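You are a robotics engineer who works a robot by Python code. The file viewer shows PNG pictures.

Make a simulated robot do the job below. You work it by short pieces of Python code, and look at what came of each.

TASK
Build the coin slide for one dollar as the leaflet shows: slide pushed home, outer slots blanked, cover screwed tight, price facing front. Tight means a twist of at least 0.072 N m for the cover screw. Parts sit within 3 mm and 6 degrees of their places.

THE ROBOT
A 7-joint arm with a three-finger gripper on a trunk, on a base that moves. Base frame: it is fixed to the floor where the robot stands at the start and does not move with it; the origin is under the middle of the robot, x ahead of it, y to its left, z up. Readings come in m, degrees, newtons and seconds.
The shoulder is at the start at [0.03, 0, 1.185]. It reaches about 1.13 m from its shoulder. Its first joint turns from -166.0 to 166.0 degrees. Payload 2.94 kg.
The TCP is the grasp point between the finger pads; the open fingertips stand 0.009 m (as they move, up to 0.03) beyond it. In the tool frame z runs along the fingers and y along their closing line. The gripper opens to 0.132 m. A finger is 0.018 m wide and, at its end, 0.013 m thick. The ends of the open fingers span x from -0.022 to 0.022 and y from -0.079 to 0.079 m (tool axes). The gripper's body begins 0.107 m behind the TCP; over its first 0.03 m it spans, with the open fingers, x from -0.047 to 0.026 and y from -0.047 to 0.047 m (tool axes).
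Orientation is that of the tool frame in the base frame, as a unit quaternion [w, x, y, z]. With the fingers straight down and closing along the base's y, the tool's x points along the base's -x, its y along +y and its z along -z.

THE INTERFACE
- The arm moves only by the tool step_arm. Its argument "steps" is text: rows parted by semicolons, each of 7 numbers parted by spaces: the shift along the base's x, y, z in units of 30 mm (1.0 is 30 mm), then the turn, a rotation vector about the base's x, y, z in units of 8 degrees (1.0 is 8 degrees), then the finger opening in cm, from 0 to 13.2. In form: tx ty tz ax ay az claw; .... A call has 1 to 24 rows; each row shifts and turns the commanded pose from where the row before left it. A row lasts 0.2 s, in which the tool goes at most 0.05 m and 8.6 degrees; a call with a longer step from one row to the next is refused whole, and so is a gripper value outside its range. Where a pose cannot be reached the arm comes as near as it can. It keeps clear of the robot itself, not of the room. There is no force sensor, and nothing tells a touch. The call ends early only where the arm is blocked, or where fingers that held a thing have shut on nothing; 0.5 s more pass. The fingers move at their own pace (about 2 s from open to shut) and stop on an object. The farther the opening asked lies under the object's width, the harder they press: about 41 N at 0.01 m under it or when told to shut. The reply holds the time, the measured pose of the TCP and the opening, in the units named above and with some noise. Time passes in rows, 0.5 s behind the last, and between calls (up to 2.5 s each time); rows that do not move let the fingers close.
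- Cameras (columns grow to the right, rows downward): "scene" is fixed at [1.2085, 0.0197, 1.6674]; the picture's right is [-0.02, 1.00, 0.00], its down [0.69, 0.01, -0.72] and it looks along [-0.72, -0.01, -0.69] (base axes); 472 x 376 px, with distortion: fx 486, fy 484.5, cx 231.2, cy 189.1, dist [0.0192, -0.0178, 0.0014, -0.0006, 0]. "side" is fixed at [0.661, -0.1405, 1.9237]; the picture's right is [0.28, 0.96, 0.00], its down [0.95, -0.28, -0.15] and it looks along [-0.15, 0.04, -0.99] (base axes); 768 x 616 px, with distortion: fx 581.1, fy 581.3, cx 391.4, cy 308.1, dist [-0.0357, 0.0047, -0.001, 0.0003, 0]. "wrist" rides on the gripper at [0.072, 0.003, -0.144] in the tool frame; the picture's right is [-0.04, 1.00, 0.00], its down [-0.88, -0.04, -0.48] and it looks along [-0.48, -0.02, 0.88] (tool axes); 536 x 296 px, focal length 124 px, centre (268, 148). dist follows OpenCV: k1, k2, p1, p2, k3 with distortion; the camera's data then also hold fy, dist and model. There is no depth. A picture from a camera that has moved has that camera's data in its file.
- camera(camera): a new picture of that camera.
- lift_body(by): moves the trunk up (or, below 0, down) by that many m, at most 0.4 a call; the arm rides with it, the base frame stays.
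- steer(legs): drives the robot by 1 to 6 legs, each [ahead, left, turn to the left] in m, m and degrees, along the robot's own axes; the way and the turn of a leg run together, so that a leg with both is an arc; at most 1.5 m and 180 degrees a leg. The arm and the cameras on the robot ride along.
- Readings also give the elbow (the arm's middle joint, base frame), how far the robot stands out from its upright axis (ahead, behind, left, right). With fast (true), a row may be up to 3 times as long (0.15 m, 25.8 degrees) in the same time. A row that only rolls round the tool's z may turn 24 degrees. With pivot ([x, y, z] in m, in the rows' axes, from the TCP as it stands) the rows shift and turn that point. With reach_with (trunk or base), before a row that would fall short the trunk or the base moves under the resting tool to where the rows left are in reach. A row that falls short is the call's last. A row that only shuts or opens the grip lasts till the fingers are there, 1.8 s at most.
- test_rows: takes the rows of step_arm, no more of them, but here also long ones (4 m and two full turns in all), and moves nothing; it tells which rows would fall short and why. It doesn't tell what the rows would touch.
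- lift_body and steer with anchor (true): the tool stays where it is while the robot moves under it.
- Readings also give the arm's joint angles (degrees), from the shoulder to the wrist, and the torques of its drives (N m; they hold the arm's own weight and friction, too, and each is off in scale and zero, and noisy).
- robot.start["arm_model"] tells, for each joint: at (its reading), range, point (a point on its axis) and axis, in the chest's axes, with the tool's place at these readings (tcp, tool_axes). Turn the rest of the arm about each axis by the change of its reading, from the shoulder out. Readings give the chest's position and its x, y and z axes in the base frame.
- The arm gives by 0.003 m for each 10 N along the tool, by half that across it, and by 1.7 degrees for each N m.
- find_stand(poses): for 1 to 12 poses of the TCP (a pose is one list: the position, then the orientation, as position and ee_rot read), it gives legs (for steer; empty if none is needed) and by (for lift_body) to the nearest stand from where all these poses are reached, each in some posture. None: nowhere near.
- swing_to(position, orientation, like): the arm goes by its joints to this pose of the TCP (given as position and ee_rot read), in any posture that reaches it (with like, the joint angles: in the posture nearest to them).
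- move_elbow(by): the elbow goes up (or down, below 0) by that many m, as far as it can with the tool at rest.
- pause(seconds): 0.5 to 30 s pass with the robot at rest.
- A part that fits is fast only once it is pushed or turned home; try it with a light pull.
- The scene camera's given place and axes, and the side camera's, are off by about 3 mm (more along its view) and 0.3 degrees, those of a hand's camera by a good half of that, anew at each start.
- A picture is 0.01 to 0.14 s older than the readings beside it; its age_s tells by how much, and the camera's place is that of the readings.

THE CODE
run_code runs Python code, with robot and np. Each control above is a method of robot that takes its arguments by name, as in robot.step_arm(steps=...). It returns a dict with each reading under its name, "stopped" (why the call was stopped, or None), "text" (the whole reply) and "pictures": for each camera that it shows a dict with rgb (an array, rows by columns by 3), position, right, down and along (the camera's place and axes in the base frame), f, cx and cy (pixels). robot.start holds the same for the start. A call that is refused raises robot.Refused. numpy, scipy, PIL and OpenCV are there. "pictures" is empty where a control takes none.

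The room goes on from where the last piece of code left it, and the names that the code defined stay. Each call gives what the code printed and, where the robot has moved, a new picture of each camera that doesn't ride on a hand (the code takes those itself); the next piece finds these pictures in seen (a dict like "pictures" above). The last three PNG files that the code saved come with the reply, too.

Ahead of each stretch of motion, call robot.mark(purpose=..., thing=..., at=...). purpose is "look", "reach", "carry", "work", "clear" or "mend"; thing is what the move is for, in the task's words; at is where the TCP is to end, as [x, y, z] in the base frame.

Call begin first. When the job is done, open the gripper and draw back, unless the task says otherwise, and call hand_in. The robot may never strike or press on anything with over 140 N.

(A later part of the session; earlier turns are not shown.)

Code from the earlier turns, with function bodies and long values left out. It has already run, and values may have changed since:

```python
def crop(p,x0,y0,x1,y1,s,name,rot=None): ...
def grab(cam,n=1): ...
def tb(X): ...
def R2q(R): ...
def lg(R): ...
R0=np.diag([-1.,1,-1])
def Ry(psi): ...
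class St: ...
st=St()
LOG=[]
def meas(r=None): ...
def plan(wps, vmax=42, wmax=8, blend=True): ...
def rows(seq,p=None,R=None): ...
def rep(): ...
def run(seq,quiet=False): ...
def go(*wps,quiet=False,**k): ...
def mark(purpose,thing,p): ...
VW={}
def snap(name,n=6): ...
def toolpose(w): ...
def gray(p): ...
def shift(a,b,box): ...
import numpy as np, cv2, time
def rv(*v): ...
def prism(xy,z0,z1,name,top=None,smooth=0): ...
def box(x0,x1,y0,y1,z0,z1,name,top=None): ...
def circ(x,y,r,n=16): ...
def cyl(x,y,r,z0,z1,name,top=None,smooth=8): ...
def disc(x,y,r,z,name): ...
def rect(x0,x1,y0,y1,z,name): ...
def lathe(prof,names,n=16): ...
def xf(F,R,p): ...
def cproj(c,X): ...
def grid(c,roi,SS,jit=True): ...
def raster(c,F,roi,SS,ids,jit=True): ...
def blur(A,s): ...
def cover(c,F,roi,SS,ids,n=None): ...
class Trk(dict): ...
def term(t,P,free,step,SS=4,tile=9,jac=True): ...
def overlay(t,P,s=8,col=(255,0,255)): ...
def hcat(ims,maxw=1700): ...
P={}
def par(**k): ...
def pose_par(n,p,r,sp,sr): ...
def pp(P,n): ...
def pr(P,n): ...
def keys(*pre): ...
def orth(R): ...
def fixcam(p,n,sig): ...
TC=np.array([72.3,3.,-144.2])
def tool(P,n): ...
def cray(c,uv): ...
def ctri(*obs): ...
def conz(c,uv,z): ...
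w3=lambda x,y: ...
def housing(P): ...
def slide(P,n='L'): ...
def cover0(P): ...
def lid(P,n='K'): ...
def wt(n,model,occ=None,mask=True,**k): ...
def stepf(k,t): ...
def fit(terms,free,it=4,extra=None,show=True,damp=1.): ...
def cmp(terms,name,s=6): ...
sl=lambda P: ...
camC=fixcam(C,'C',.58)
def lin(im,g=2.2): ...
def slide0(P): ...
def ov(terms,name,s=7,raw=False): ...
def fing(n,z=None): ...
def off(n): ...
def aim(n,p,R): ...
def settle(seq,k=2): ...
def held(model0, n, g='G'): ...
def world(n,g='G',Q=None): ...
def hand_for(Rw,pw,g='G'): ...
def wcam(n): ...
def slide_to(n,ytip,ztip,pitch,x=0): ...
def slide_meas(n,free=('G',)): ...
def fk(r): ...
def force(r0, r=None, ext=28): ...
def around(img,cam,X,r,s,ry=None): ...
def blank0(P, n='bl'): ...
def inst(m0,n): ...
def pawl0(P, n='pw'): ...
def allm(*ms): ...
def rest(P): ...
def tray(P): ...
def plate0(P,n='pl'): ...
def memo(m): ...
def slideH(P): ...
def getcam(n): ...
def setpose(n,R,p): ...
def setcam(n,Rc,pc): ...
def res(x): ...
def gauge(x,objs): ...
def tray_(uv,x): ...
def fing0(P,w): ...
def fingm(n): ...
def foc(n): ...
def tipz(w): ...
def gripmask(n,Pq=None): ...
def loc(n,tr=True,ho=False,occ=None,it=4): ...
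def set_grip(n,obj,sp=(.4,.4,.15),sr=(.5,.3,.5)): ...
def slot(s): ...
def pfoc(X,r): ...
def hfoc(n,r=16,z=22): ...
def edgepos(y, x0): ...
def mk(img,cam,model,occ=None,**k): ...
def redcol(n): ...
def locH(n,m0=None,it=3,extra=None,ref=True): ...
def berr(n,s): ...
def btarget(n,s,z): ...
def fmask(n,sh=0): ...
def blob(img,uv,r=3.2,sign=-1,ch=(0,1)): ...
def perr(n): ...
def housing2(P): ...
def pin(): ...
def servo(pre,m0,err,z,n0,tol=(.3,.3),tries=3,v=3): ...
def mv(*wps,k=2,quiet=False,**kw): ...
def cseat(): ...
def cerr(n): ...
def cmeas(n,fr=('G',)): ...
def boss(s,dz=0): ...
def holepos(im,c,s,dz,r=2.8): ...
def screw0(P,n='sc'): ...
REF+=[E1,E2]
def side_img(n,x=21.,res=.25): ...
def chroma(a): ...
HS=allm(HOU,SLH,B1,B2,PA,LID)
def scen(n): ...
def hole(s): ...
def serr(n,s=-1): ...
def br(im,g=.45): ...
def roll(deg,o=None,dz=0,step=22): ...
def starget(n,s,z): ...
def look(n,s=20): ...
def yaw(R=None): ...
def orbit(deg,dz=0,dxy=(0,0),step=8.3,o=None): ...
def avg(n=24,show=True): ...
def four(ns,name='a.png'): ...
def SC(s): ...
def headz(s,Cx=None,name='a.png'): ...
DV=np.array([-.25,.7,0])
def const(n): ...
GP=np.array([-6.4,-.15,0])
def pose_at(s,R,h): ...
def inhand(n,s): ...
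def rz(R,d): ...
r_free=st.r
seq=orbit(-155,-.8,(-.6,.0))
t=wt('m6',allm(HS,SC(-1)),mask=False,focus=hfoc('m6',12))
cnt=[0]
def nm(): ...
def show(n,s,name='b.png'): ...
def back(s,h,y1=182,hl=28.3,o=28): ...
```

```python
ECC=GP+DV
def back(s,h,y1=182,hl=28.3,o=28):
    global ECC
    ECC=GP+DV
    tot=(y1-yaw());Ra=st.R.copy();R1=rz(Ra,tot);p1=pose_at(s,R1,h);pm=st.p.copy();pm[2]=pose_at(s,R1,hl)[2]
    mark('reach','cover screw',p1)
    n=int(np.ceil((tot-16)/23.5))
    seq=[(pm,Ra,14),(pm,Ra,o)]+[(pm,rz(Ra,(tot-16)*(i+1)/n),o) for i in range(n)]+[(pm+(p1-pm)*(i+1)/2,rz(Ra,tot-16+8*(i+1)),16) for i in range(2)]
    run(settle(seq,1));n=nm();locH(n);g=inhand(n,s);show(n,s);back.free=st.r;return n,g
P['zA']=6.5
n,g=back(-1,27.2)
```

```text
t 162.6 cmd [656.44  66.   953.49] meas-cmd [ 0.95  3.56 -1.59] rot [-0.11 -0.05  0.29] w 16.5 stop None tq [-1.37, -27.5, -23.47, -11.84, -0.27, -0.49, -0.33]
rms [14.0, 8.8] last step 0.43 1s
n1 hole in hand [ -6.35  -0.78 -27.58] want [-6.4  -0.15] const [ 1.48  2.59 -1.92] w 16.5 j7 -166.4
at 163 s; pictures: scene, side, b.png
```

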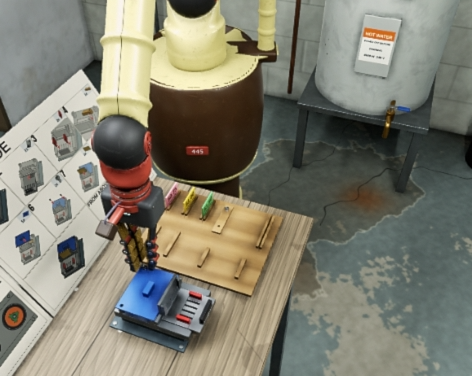

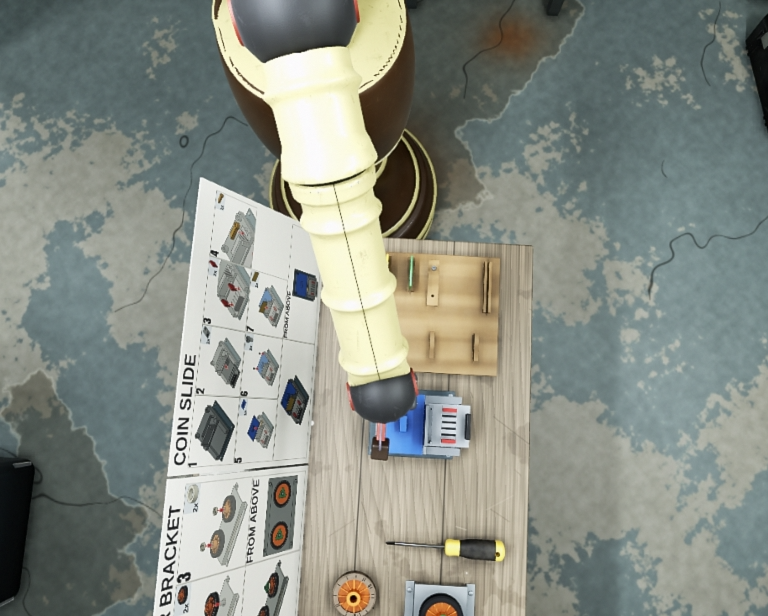

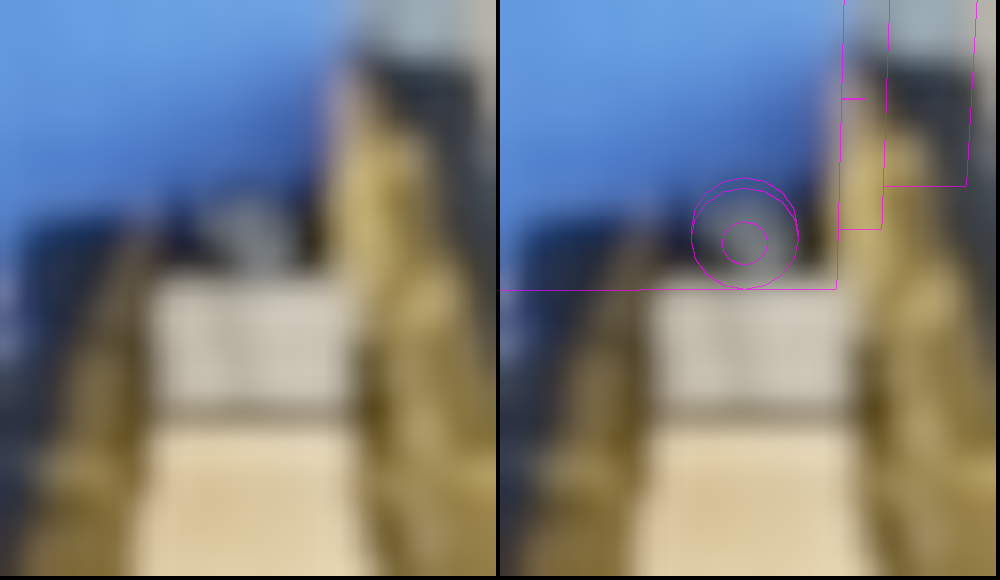

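```python
def part(s,deg,dz,dxy=(0,0),close=None):
    seq=orbit(deg,dz,dxy,o=close)
    if close is not None: seq=[(st.p.copy(),st.R.copy(),close)]+seq
    mark('work','cover screw',seq[-1][0]);run(seq)
    n=nm();locH(n);inhand(n,s);print('force',force(back.free),'t7',st.r['joint torques'][6]);return n
def shows(ns,s,name='b.png'):
    ts=[wt(n,allm(HS,SC(s)),mask=False,focus=hfoc(n,14)) for n in ns]
    for t in ts:t['raw']=br(t['raw'],.7)
    ov(ts,name,12,raw=True)
ECC=np.array([g[0],-.15,0])+DV
na=part(-1,-170,-.6,close=3)
if st.r['joint torques'][6]<-.2 and abs(st.r['gripper_width']-.0087)<.0007:
    nb=part(-1,-165,-.4);shows([na,nb],-1)
else: shows([na],-1)
```

```text
t 168.4 cmd [669.62  66.52 952.89] meas-cmd [ 1.39  3.76 -1.49] rot [ 0.23  0.03 -0.14] w 8.8 stop None tq [0.83, -30.55, -25.4, -11.46, -1.16, -0.4, -0.27]
rms [12.2, 5.8] last step 0.27 1s
n2 hole in hand [ -6.27   0.07 -26.98] want [-6.4  -0.15] const [ 1.36  2.9  -1.91] w 8.8 j7 3.7
force [-0.6  3.9 -3.2] t7 -0.27
t 172.8 cmd [656.92  63.18 952.5 ] meas-cmd [ 2.79  2.75 -1.8 ] rot [-0.31 -0.18 -0.23] w 8.8 stop None tq [-1.69, -30.46, -24.35, -11.92, 0.25, -0.73, -0.38]
rms [21.7, 10.8] last step 0.26 1s
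n3 hole in hand [ -6.41   0.17 -25.77] want [-6.4  -0.15] const [ 1.16  3.62 -2.75] w 8.8 j7 169.3
force [-0.1 -2.1 -1.9] t7 -0.38
at 173 s; pictures: scene, side, b.png
```

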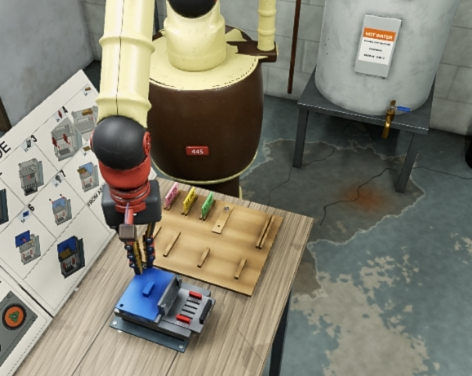

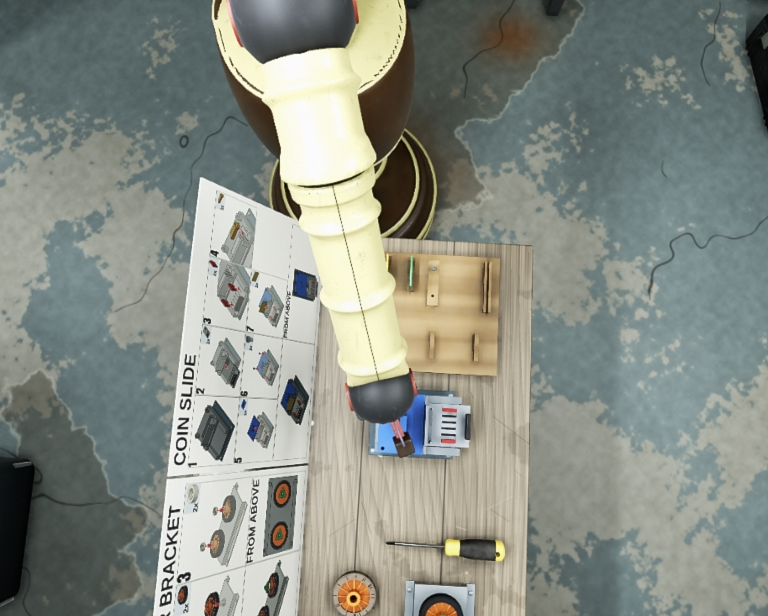

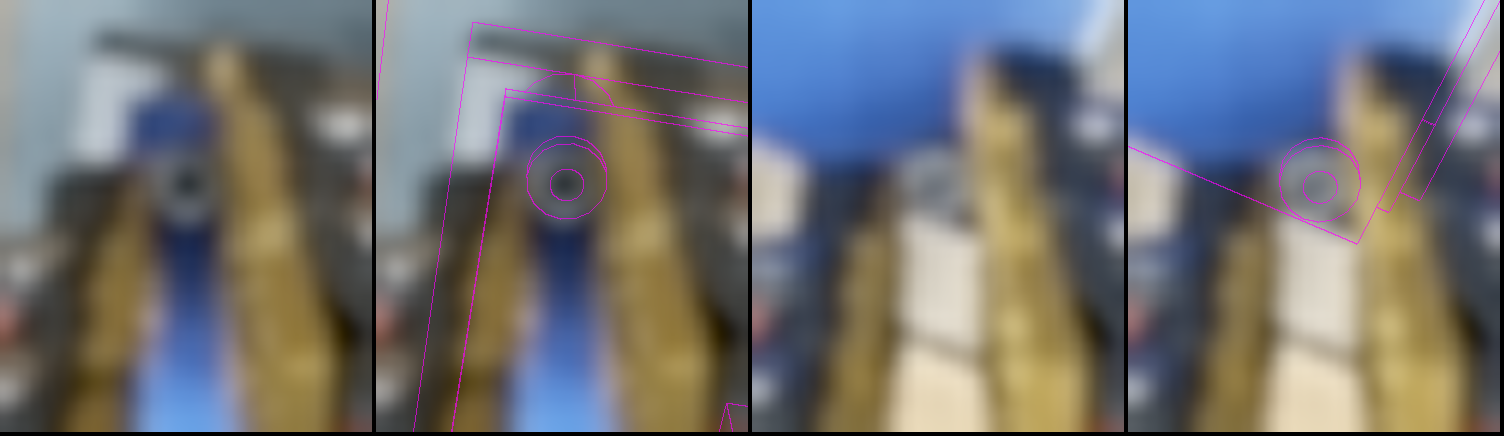

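```python
def release(s,hl=28.3,o=28):
    pm=st.p.copy();pm[2]=pose_at(s,st.R,hl)[2];mark('clear','cover screw',pm)
    run([(pm,st.R.copy(),14),(pm,st.R.copy(),o)]);return headz(s)
def back(s,h,y1=182):
    global ECC
    ECC=GP+DV
    tot=(y1-yaw());Ra=st.R.copy();R1=rz(Ra,tot);p1=pose_at(s,R1,h);pm=st.p.copy();o=st.o
    mark('reach','cover screw',p1)
    n=int(np.ceil((tot-16)/23.5))
    seq=[(pm,rz(Ra,(tot-16)*(i+1)/n),o) for i in range(n)]+[(pm+(p1-pm)*(i+1)/2,rz(Ra,tot-16+8*(i+1)),16) for i in range(2)]
    run(settle(seq,1));n=nm();locH(n);g=inhand(n,s);show(n,s);back.free=st.r;return n,g
P['zA']=5.2
C11=release(-1)
n,g=back(-1,26.5)
```

```text
t 173.7 cmd [656.92  63.18 954.6 ] meas-cmd [ 1.44  2.38 -0.4 ] rot [ 0.06 -0.15 -0.23] w 27.4 stop None tq [-1.12, -28.29, -22.96, -11.15, -0.3, -0.46, -0.39]
head uv [143.9  265.78] hole uv [144.23 268.03] model [143.99 268.06] px/mm [-0.066 -0.322] height 6.87 (by hole 6.91)
t 177.3 cmd [656.44  66.   952.79] meas-cmd [ 1.73  4.36 -2.89] rot [-0.11 -0.05  0.06] w 15.9 stop None tq [-1.27, -27.97, -23.47, -11.75, -0.17, -0.4, -0.28]
rms [14.1, 8.6] last step 0.23 1s
n4 hole in hand [ -6.73  -0.13 -26.79] want [-6.4  -0.15] const [ 1.05  3.3  -2.01] w 15.9 j7 -166.1
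at 177 s; pictures: scene, side, a.png, b.png
```

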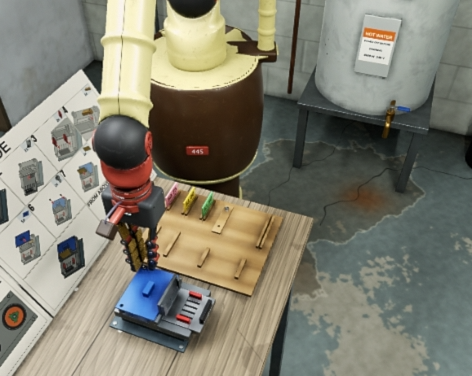

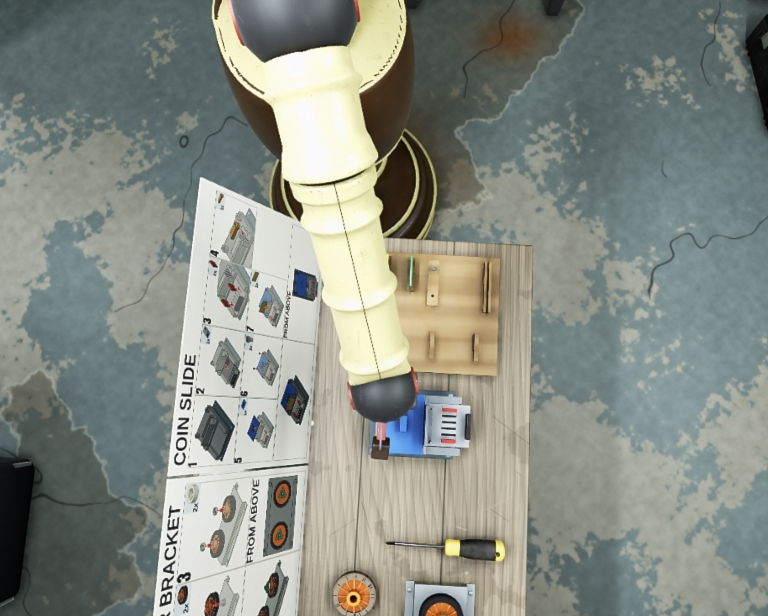

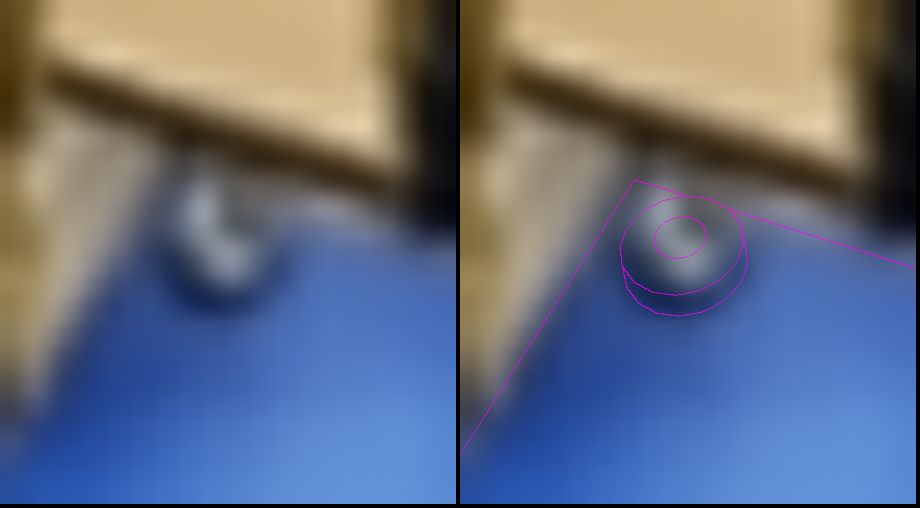

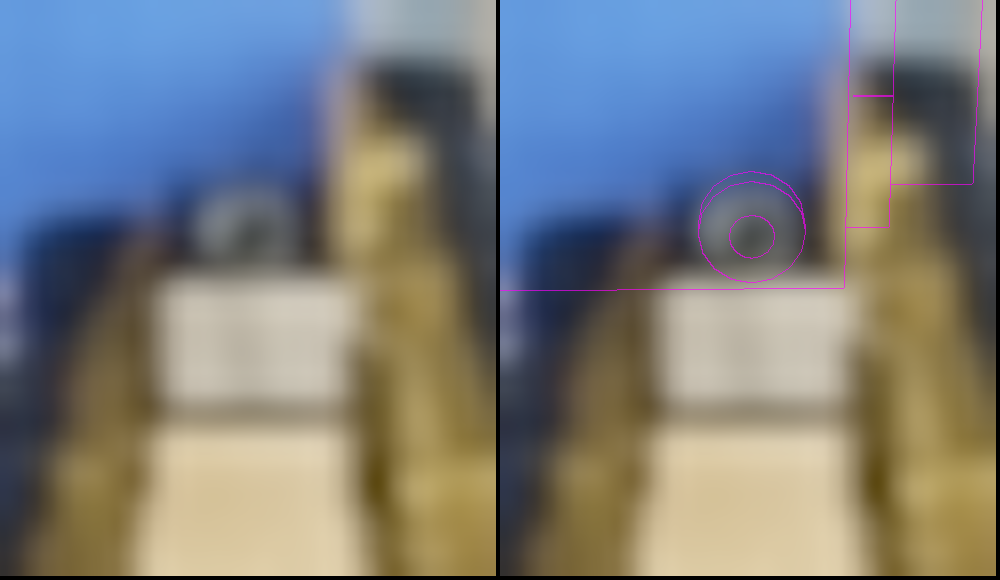

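```python
def okay(): return -.52<st.r['joint torques'][6]<-.2 and abs(st.r['gripper_width']-.0087)<.0007
def stroke(s,g,parts=(-170,-165),pitch=1.25,close=3):
    global ECC
    ECC=np.array([g[0],-.15,0])+DV;ns=[]
    for i,d in enumerate(parts):
        ns.append(part(s,d,pitch*d/360,close=close if i==0 else None))
        if not okay(): print('torque or opening changed');break
    shows(ns[-2:],s);return ns
stroke(-1,g)
```

```text
t 183.8 cmd [670.38  66.61 952.2 ] meas-cmd [ 1.33  3.81 -1.8 ] rot [-0.04 -0.29 -0.02] w 8.9 stop None tq [0.87, -32.21, -26.3, -12.01, -1.02, -0.09, -0.37]
rms [11.2, 5.4] last step 0.20 1s
n5 hole in hand [ -6.47  -0.09 -27.29] want [-6.4  -0.15] const [ 0.82  3.18 -0.92] w 8.9 j7 4.0
force [ 0.1  3.9 -5.6] t7 -0.37
t: 187.9
position: [0.6444, -0.157, 0.9532]
ee_rot: [0.001, 0.973, 0.23, 0.0]
gripper_width: 0.0036
joint angles: [5.1, 29.7, 26.2, 77.3, -1.6, 46.9, 149.5]
joint torques: [-1.92, -28.36, -23.07, -10.55, -0.24, -0.5, -0.43]
elbow: [0.323, -0.1069, 1.4686]
joints allow a turn about the tool's z of: [20.0, -310.0]
trunk travel left (down, up): [-0.249, 0.291]
robot x, y, heading: [-0.022, -0.0785, -0.3]
stands out: [0.761, 0.292, 0.269, 0.274]
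chest position: [-0.0314, -0.1004, 1.1856]
chest axes: [[1.0, 0.0004, 0.0053], [-0.0005, 0.9998, 0.0189], [-0.0053, -0.0189, 0.9998]]
stopped in row 18: the held thing left the tool; the commanded pose is now the measured one
t 187.9 cmd [656.96  63.02 951.63] meas-cmd [3.23 0.64 1.57] rot [ 0.01 -0.03 18.8 ] w 3.6 stop stopped in row 18: the held thing left the tool; the commanded pose is now the measured one tq [-1.92, -28.36, -23.07, -10.55, -0.24, -0.5, -0.43]
Traceback (most recent call last):
  File "code106", line 9, in <module>
    stroke(-1,g)
    ~~~~~~^^^^^^
  File "code106", line 6, in stroke
    ns.append(part(s,d,pitch*d/360,close=close if i==0 else None))
              ~~~~^^^^^^^^^^^^^^^^^^^^^^^^^^^^^^^^^^^^^^^^^^^^^^^
  File "code104", line 4, in part
    mark('work','cover screw',seq[-1][0]);run(seq)
                                          ~~~^^^^^
  File "code7", line 45, in run
    if r['stopped']: print(r['text']);rep();raise RuntimeError('stopped')
                                            ^^^^^^^^^^^^^^^^^^^^^^^^^^^^^
RuntimeError: stopped
at 188 s; pictures: scene, side
```

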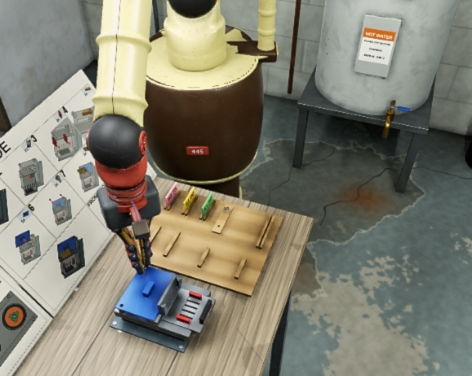

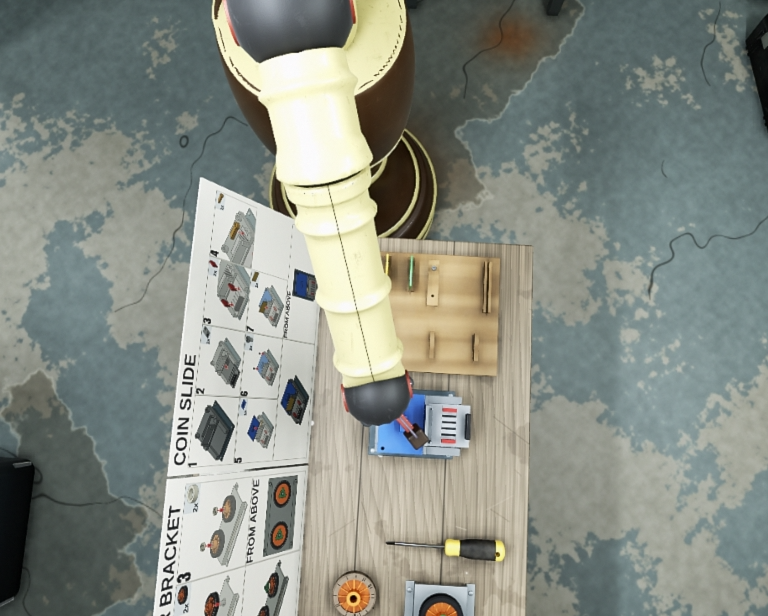

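```python
st.p,st.R=meas();print(st.p,yaw(),lg(st.R@Ry(yaw()).T))
n=nm();locH(n);inhand(n,-1);print(force(back.free));show(n,-1)
Cx=grab('scene',10);crop(Cx,110,230,190,310,12,'c.png');four(['n5',n])
```

```text
[660.1882  63.6546 953.2   ] -134.20085701275428 [-0.0967 -0.0616  0.    ]
rms [9.7, 7.5] last step 0.08 2s
n6 hole in hand [ -7.33  -1.72 -28.47] want [-6.4  -0.15] const [-0.27 -0.89 -0.73] w 3.6 j7 149.5
[-0.3 -0.   1. ]
at 188 s; pictures: b.png, c.png, a.png
```

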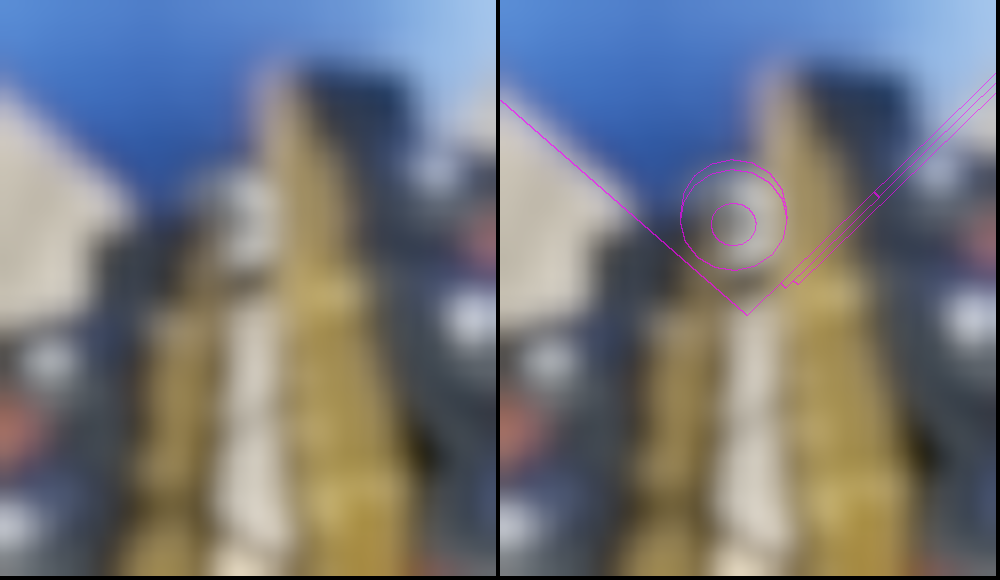

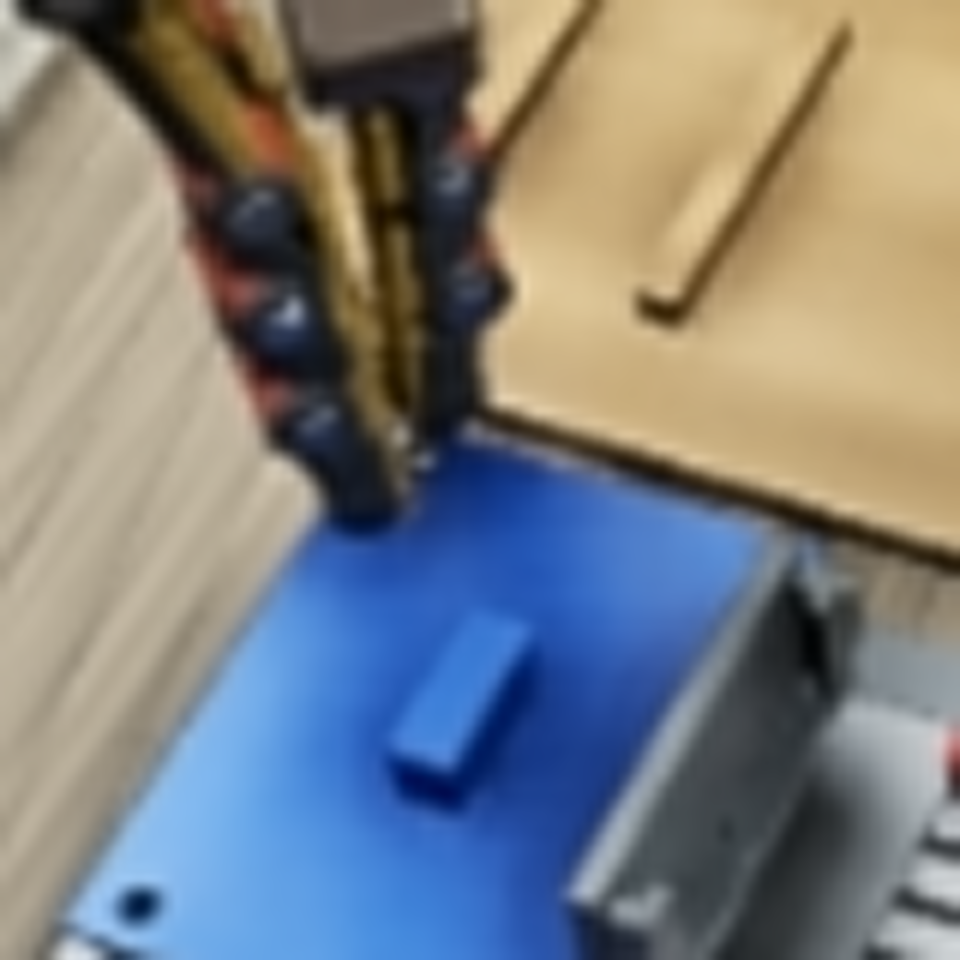

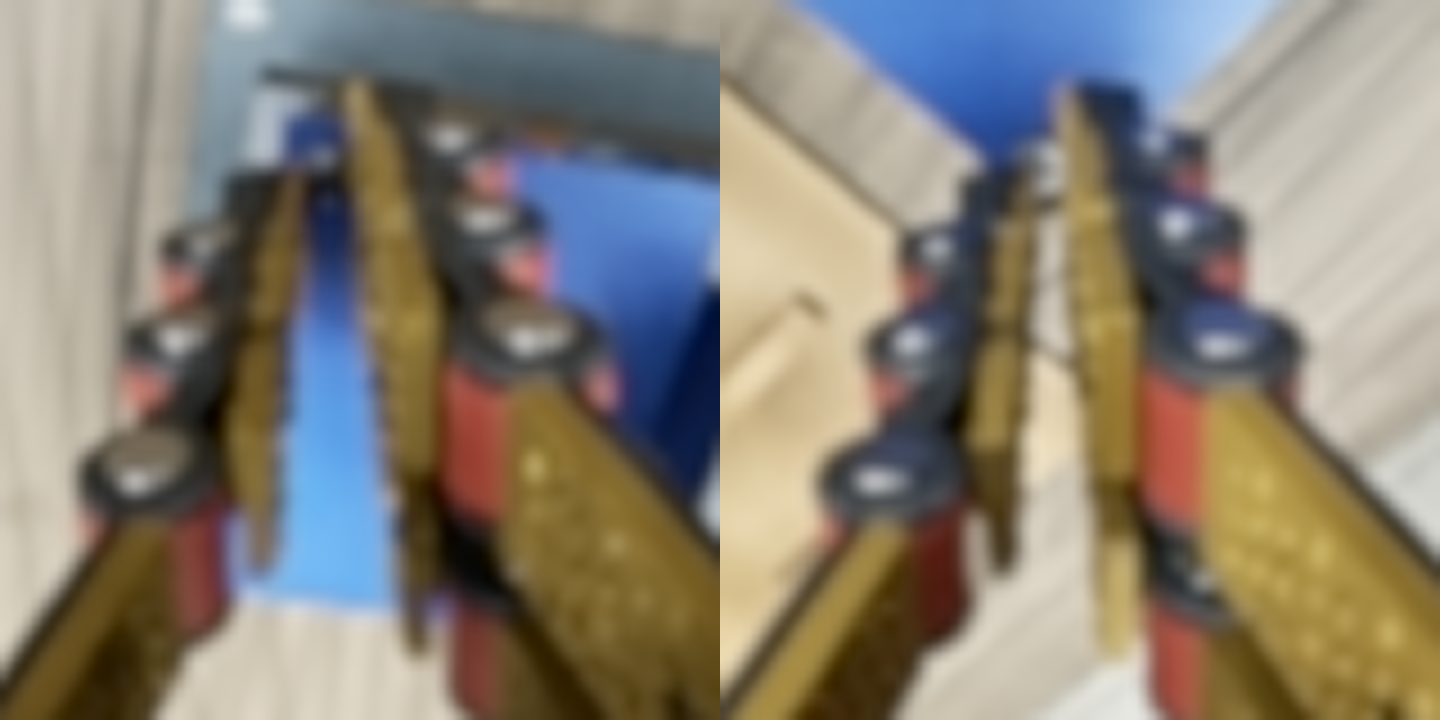

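```python
mark('mend','cover screw',st.p)
run([(st.p.copy(),st.R.copy(),28)]);P['zA']=3.9
C12=headz(-1);n=nm();locH(n);g=inhand(n,-1)
assert g[2]<-27.3 and np.hypot(*g[:2])<9.5
run(roll(180,step=23))
n=nm();locH(n);g=inhand(n,-1);show(n,-1);back.free=st.r
```

```text
t 189.4 cmd [660.19  63.65 953.2 ] meas-cmd [-1.06 -0.9  -1.4 ] rot [ 0.06 -0.1   0.  ] w 27.6 stop None tq [-1.27, -28.5, -22.8, -10.76, -0.42, -0.6, -0.31]
head uv [143.85 266.23] hole uv [144.23 268.03] model [143.99 268.06] px/mm [-0.066 -0.322] height 5.55 (by hole 5.60)
rms [9.7, 7.4] last step 0.01 2s
n7 hole in hand [ -7.38  -0.79 -28.33] want [-6.4  -0.15] const [-1.   -0.3  -0.88] w 27.599999999999998 j7 149.5
t 191.4 cmd [660.19  63.65 953.2 ] meas-cmd [-0.91 -0.42 -1.4 ] rot [ 0.38 -0.17  0.  ] w 27.6 stop None tq [-1.42, -27.88, -23.39, -11.08, -0.37, -0.59, -0.3]
rms [11.1, 10.1] last step 0.15 2s
n8 hole in hand [  6.48  -0.15 -27.82] want [-6.4  -0.15] const [ 0.23  0.31 -1.42] w 27.599999999999998 j7 -30.8
at 191 s; pictures: scene, side, a.png, b.png
```

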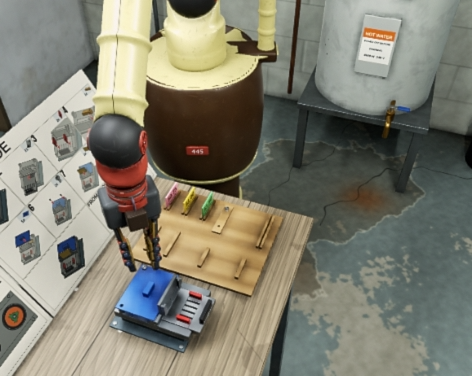

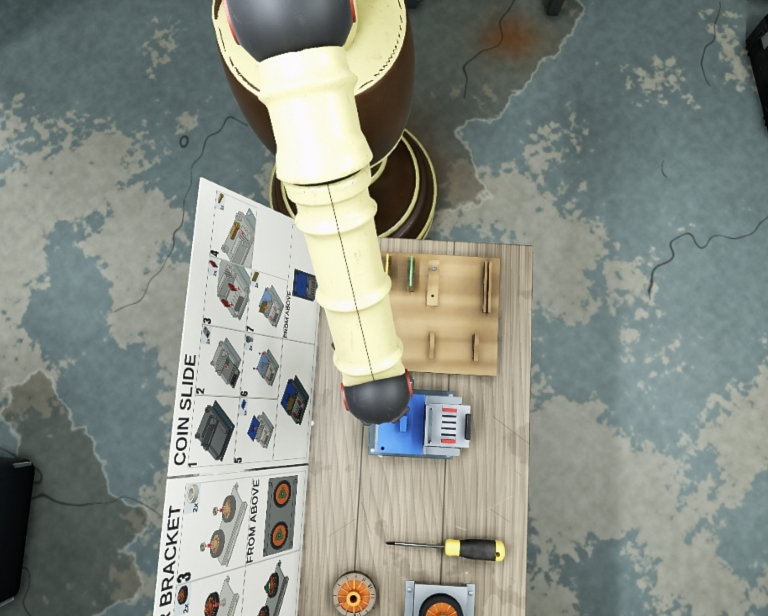

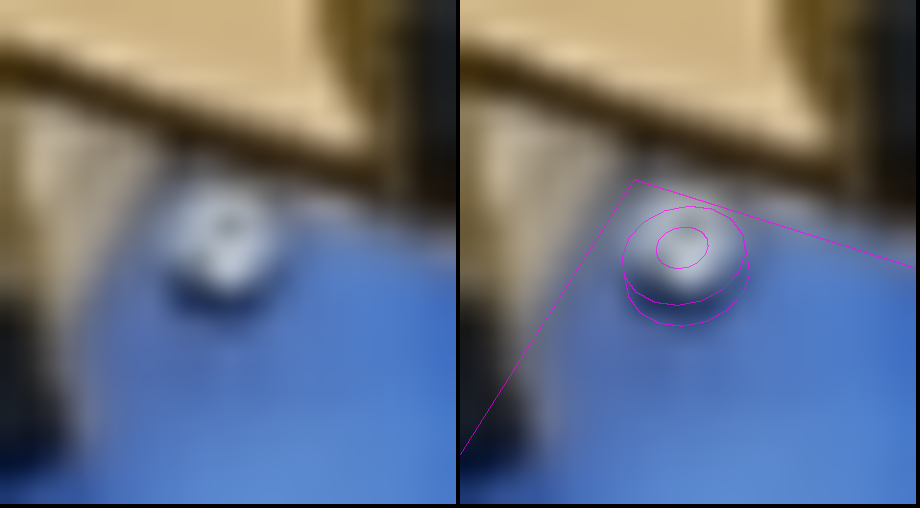

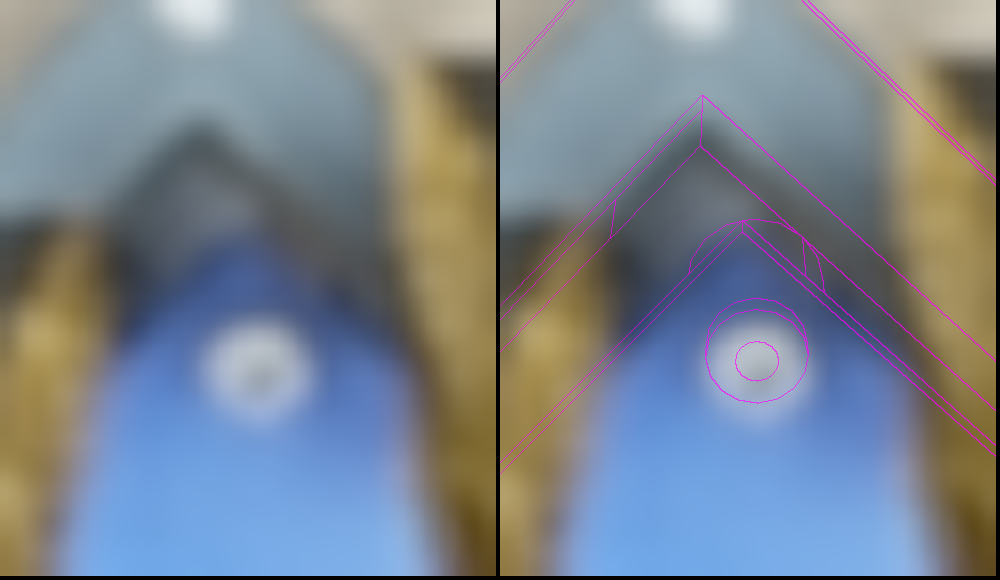

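```python
OFF=np.array([-.4,0,-1.2])
p0=st.p.copy();R=st.R.copy();mark('work','cover screw',p0+[0,0,-3.8])
run([(p0+[0,0,-.6],R,15),(p0+[0,0,-1.4],R,15),(p0+[0,0,-2.5],R,15),(p0+[0,0,-3.8],R,15),(p0+[0,0,-3.8],R,3)])
n=nm();locH(n);g=inhand(n,-1);print(force(back.free))
if okay():
    ECC=np.array([7.1,.45,0]);nb=part(-1,-40,-.1);shows([n,nb],-1)
else: show(n,-1)
```

```text
t 193.8 cmd [660.19  63.65 949.4 ] meas-cmd [-0.87 -0.83 -1.  ] rot [0.35 0.09 0.  ] w 8.8 stop None tq [-0.82, -28.69, -24.24, -11.42, -0.38, -0.66, -0.42]
rms [9.4, 5.8] last step 0.16 2s
n9 hole in hand [  7.44  -0.07 -24.79] want [-6.4  -0.15] const [-0.16 -0.47 -0.63] w 8.8 j7 -30.8
[-0.3  0.2 -1.1]
t 195.2 cmd [657.8   67.89 949.29] meas-cmd [-0.2   0.15 -0.39] rot [ 0.2  -0.39 -0.27] w 8.8 stop None tq [0.8, -28.41, -22.99, -11.05, -0.81, -0.3, -0.4]
rms [19.8, 9.8] last step 0.56 1s
n10 hole in hand [  7.66   0.07 -25.46] want [-6.4  -0.15] const [-0.82 -0.54  0.1 ] w 8.8 j7 10.1
force [ 0.3  2.5 -0.7] t7 -0.4
at 195 s; pictures: scene, side, b.png
```

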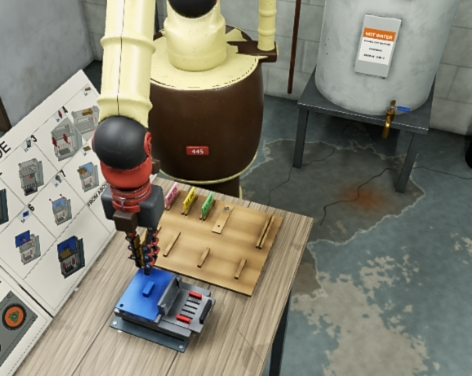

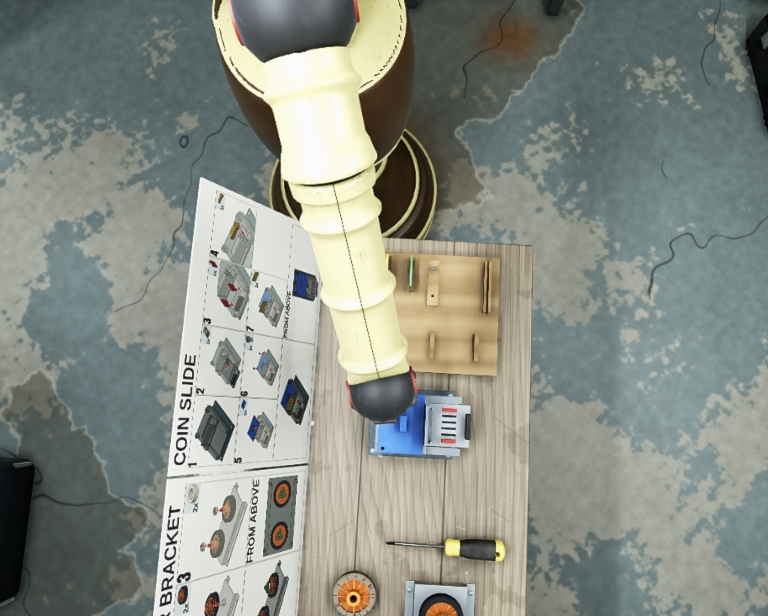

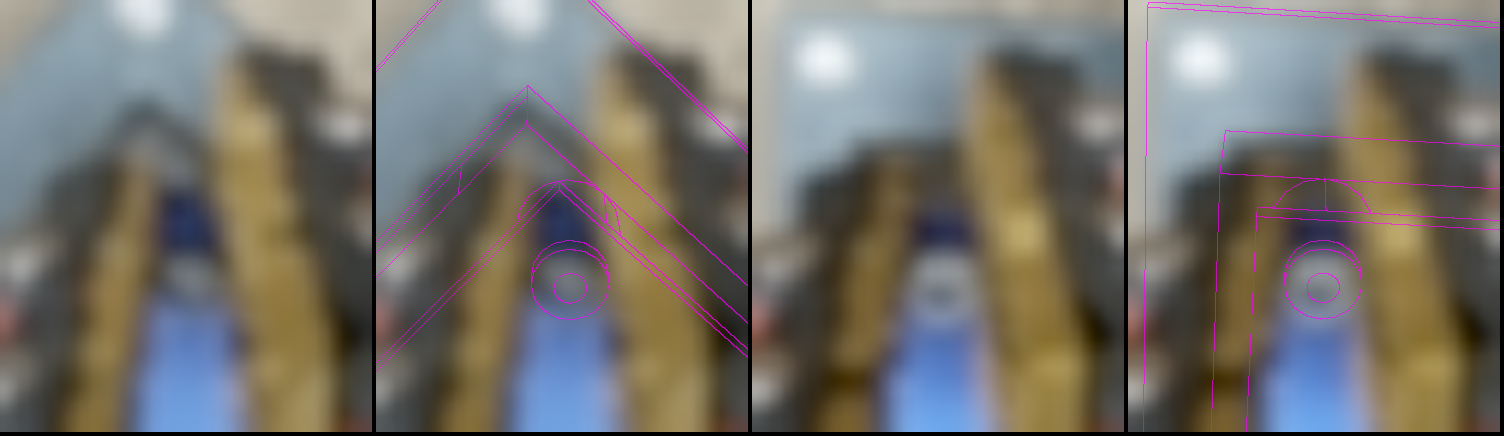

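```python
P['zA']=5.0
nb=part(-1,-158,-1.0);shows(['n10',nb],-1)
Cx=grab('scene',10);print(holepos(Cx,camC(P),1,2.5))
print(pp(P,'E1'),pp(P,'E2'),lg(pr(P,'E1')))
for n in('j1','j2','j3','j4'):
    R,p=tool(P,n);print(n,((R@R0).T@(pp(P,'E2')-p)).round(2),const(n).round(2),VW[n]['cp'].round(1),VW[n]['r']['joint angles'],lg(VW[n]['cR']@Ry(90).T).round(2),lg(R@Ry(90).T).round(2))
for L in LOG:
    if 108<L[3]['t']<131: print(L[3]['t'],L[0].round(1),round(yaw(L[1]),1) if yaw.__code__.co_argcount else '',L[2])
```

```text
t 199.5 cmd [670.89  72.77 948.3 ] meas-cmd [-0.08 -1.29  0.7 ] rot [-0.1   0.23 -0.22] w 8.8 stop None tq [-0.53, -27.65, -22.13, -10.29, -0.33, -0.75, -0.28]
rms [10.9, 9.3] last step 0.10 2s
n11 hole in hand [  7.2   -0.14 -24.45] want [-6.4  -0.15] const [-0.44 -0.1   0.12] w 8.8 j7 168.1
force [-0.5 -0.   2. ] t7 -0.28
[-0.52 -0.08]
[428.0752 145.8969 886.4816] [477.8617 145.565  886.4877] [-0.006  -0.0421 -0.5222]
j1 [ -0.7    2.84 -29.66] [ 1.99  2.94 -2.86] [479.4 143.5 919. ] [-8.9, 16.1, 34.7, 97.9, -2.0, 31.8, -60.2] [0. 0. 0.] [ 0.09 -0.11 -0.09]
j2 [ -0.14   1.09 -18.65] [ 2.05  3.04 -2.52] [477.6 142.9 907.7] [-8.9, 16.7, 35.4, 97.8, -2.0, 30.4, -60.2] [0. 0. 0.] [ 0.1  -0.08  0.01]
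j3 [  0.06   0.27 -18.31] [ 1.28  2.84 -2.86] [477.6 142.9 907.7] [-8.8, 16.7, 35.4, 97.9, -1.8, 30.5, -60.3] [0. 0. 0.] [ 0.12  0.05 -0.03]
j4 [187.17 -74.39 -76.49] [ 1.14  3.41 -2.19] [663.2  67.6 965.5] [4.5, 30.2, 24.7, 76.9, -1.5, 48.3, -164.0] [-0.09  0.09 89.94] [-0.08 -0.07 89.74]
108.7 [708.2  97.6 952.3] -0.5 0
109.8 [708.5  96.8 952.3] -0.5 0
110.9 [709.1  97.1 952.2] -0.4 0
111.8 [709.2  97.5 952. ] -0.3 0
112.7 [708.8  97.6 952.3] -0.3 0
113.5 [708.8  97.6 952.3] -0.3 17
115.0 [700.8  94.6 994.3] 3.0 17
118.3 [479.4 143.5 919. ] 90.0 17
119.6 [477.6 142.9 907.7] 90.0 14
120.6 [477.6 142.9 907.7] 90.0 4
121.8 [477.6 142.9 918.7] 90.0 4
125.4 [663.2  67.6 965.5] 179.9 4
128.1 [663.2  67.6 965.5] 36.4 4
129.2 [664.7  66.6 986.5] 36.4 4
130.8 [665.1  63.4 960.9] 36.4 4
at 200 s; pictures: scene, side, b.png
```

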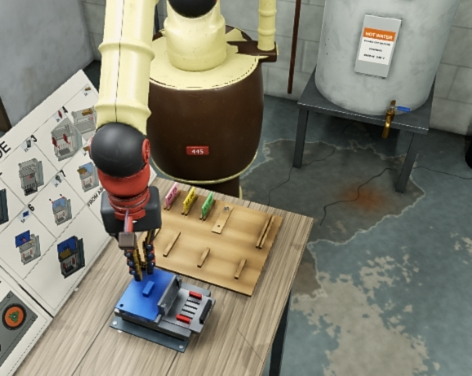

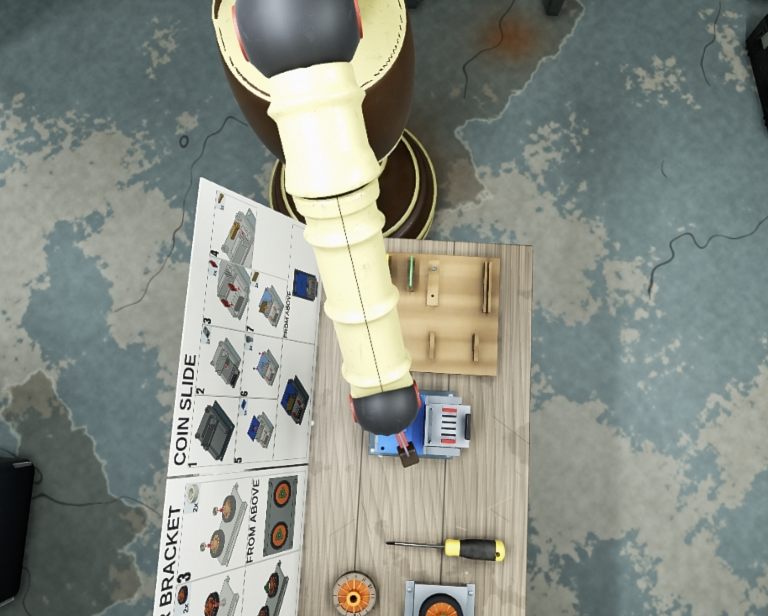

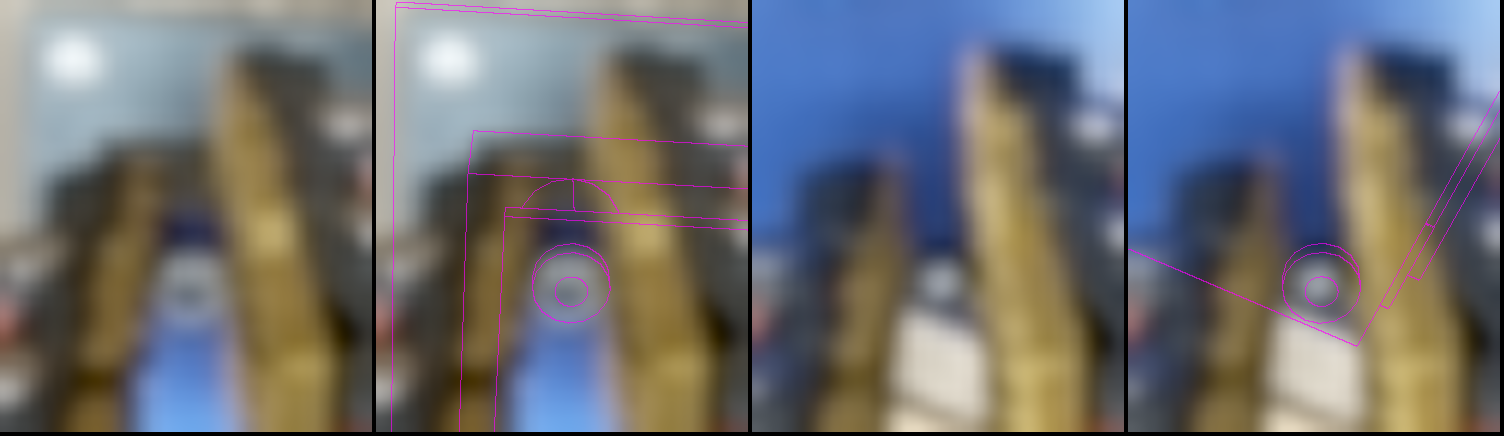

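```python
pE=pp(P,'E1');R1=Ry(90);OT=np.array([.3,-.2,-1.7])
pk=pE-R1@R0@GP+[0,0,18.6]-OT
p0=st.p.copy();Ra=st.R.copy();y0=yaw()
mark('clear','cover screw',p0+[0,0,2.5])
run([(p0+[0,0,1.2],Ra,12),(p0+[0,0,1.2],Ra,17)],quiet=True)
from scipy.interpolate import PchipInterpolator as PI
def flow(ts,ps,y0,y1,o,n,ya=1.):
    f=PI(ts,np.array(ps));return [(f((i+1)/n),Ry(y0+(y1-y0)*min(1,(i+1)/n/ya)),o) for i in range(n)]
p0=st.p.copy()
seq=flow([0,.1,.16,.8,.9,1],[p0,p0+[0,0,14],p0+[-8,2,24],pk+[10,-2,48],pk+[0,0,30],pk+[0,0,11]],y0,90,17,30,.97)
print(robot.test_rows(steps=rows(seq[1::2]))['text'])
mark('reach','cover screw',pk)
run(seq)
t=loc('o1');R,p=tool(P,'o1');print(((R@R0).T@(pE-p)).round(2))
t=wt('o1',allm(*REF),mask=False,focus=hfoc('o1',16));ov([t],'b.png',16,raw=True)
P['zA']=4.7;C13=headz(-1)
```

```text
every row is in reach
t 207.1 cmd [427.63 152.5  917.78] meas-cmd [ 0.63  0.66 -0.28] rot [ 0.25 -0.04 -0.34] w 16.8 stop None tq [-1.49, -19.61, -20.6, -8.23, -0.23, -0.65, -0.29]
rms [7.0] last step 0.15 1s
o1 tcp [428.02 152.93 916.51] off [ 0.4   0.44 -1.28] [ 0.3   0.1  -0.25] vs reading [-0.65 -0.42 -1.04]
[ -7.2   -0.14 -29.99]
head uv [143.47 266.56] hole uv [144.23 268.03] model [143.99 268.06] px/mm [-0.066 -0.322] height 4.80 (by hole 4.84)
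at 207 s; pictures: scene, side, b.png, a.png
```

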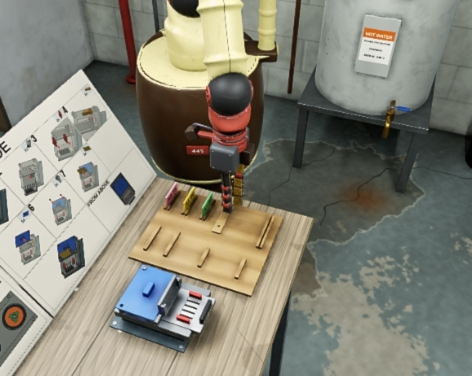

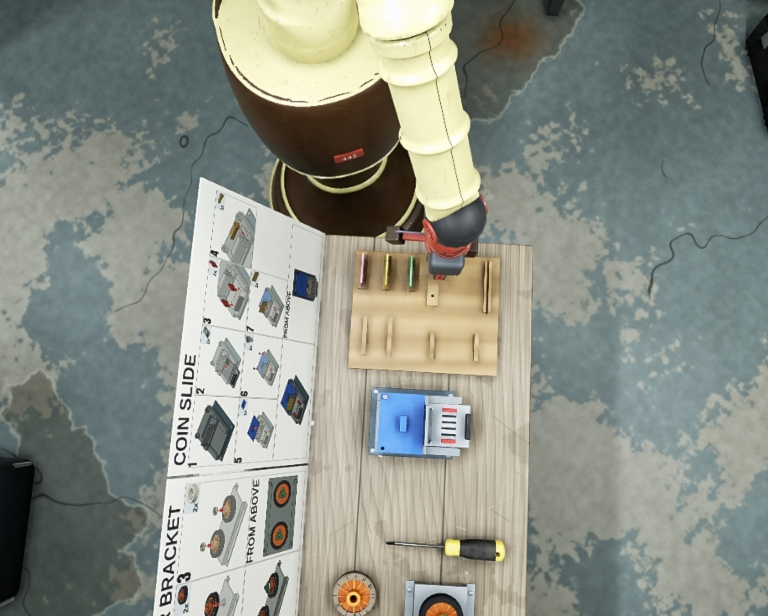

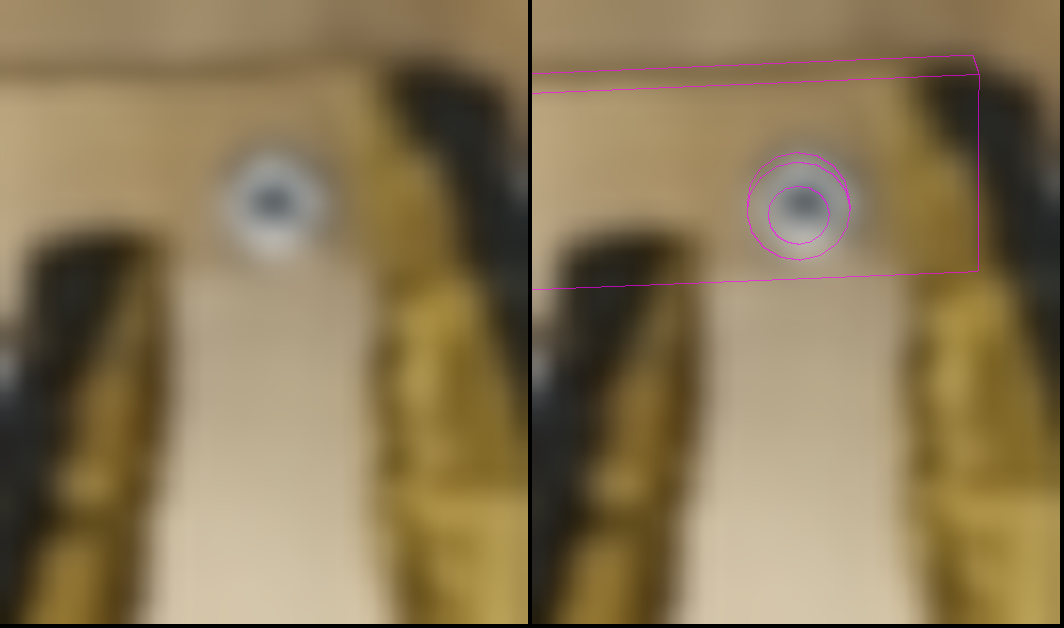

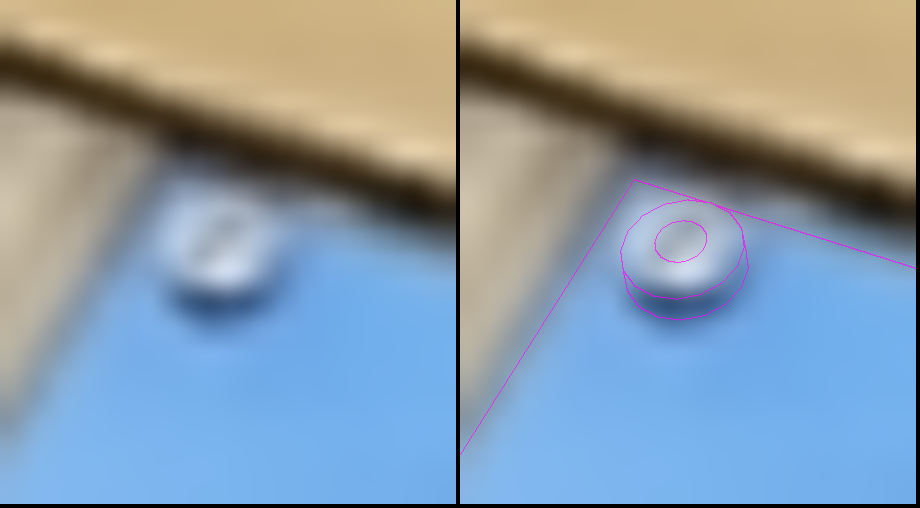

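```python
mv((st.p+[-.3,-.8,-11.3],None,14,4),k=1)
t=loc('o2');R,p=tool(P,'o2');print(((R@R0).T@(pE-p)).round(2))
t=wt('o2',allm(*REF),mask=False,focus=hfoc('o2',16));ov([t],'b.png',16,raw=True)
```

```text
t 208.0 cmd [427.33 151.7  906.48] meas-cmd [ 0.28  0.28 -1.18] rot [ 0.41 -0.01 -0.34] w 14.0 stop None tq [-0.97, -20.06, -19.78, -9.06, -0.44, -0.62, -0.3]
rms [7.5] last step 0.04 1s
o2 tcp [427.38 152.32 905.39] off [ 0.06  0.62 -1.09] [ 0.46  0.04 -0.32] vs reading [-0.7  -0.57  0.14]
[ -6.57  -0.74 -18.86]
at 208 s; pictures: scene, side, b.png
```

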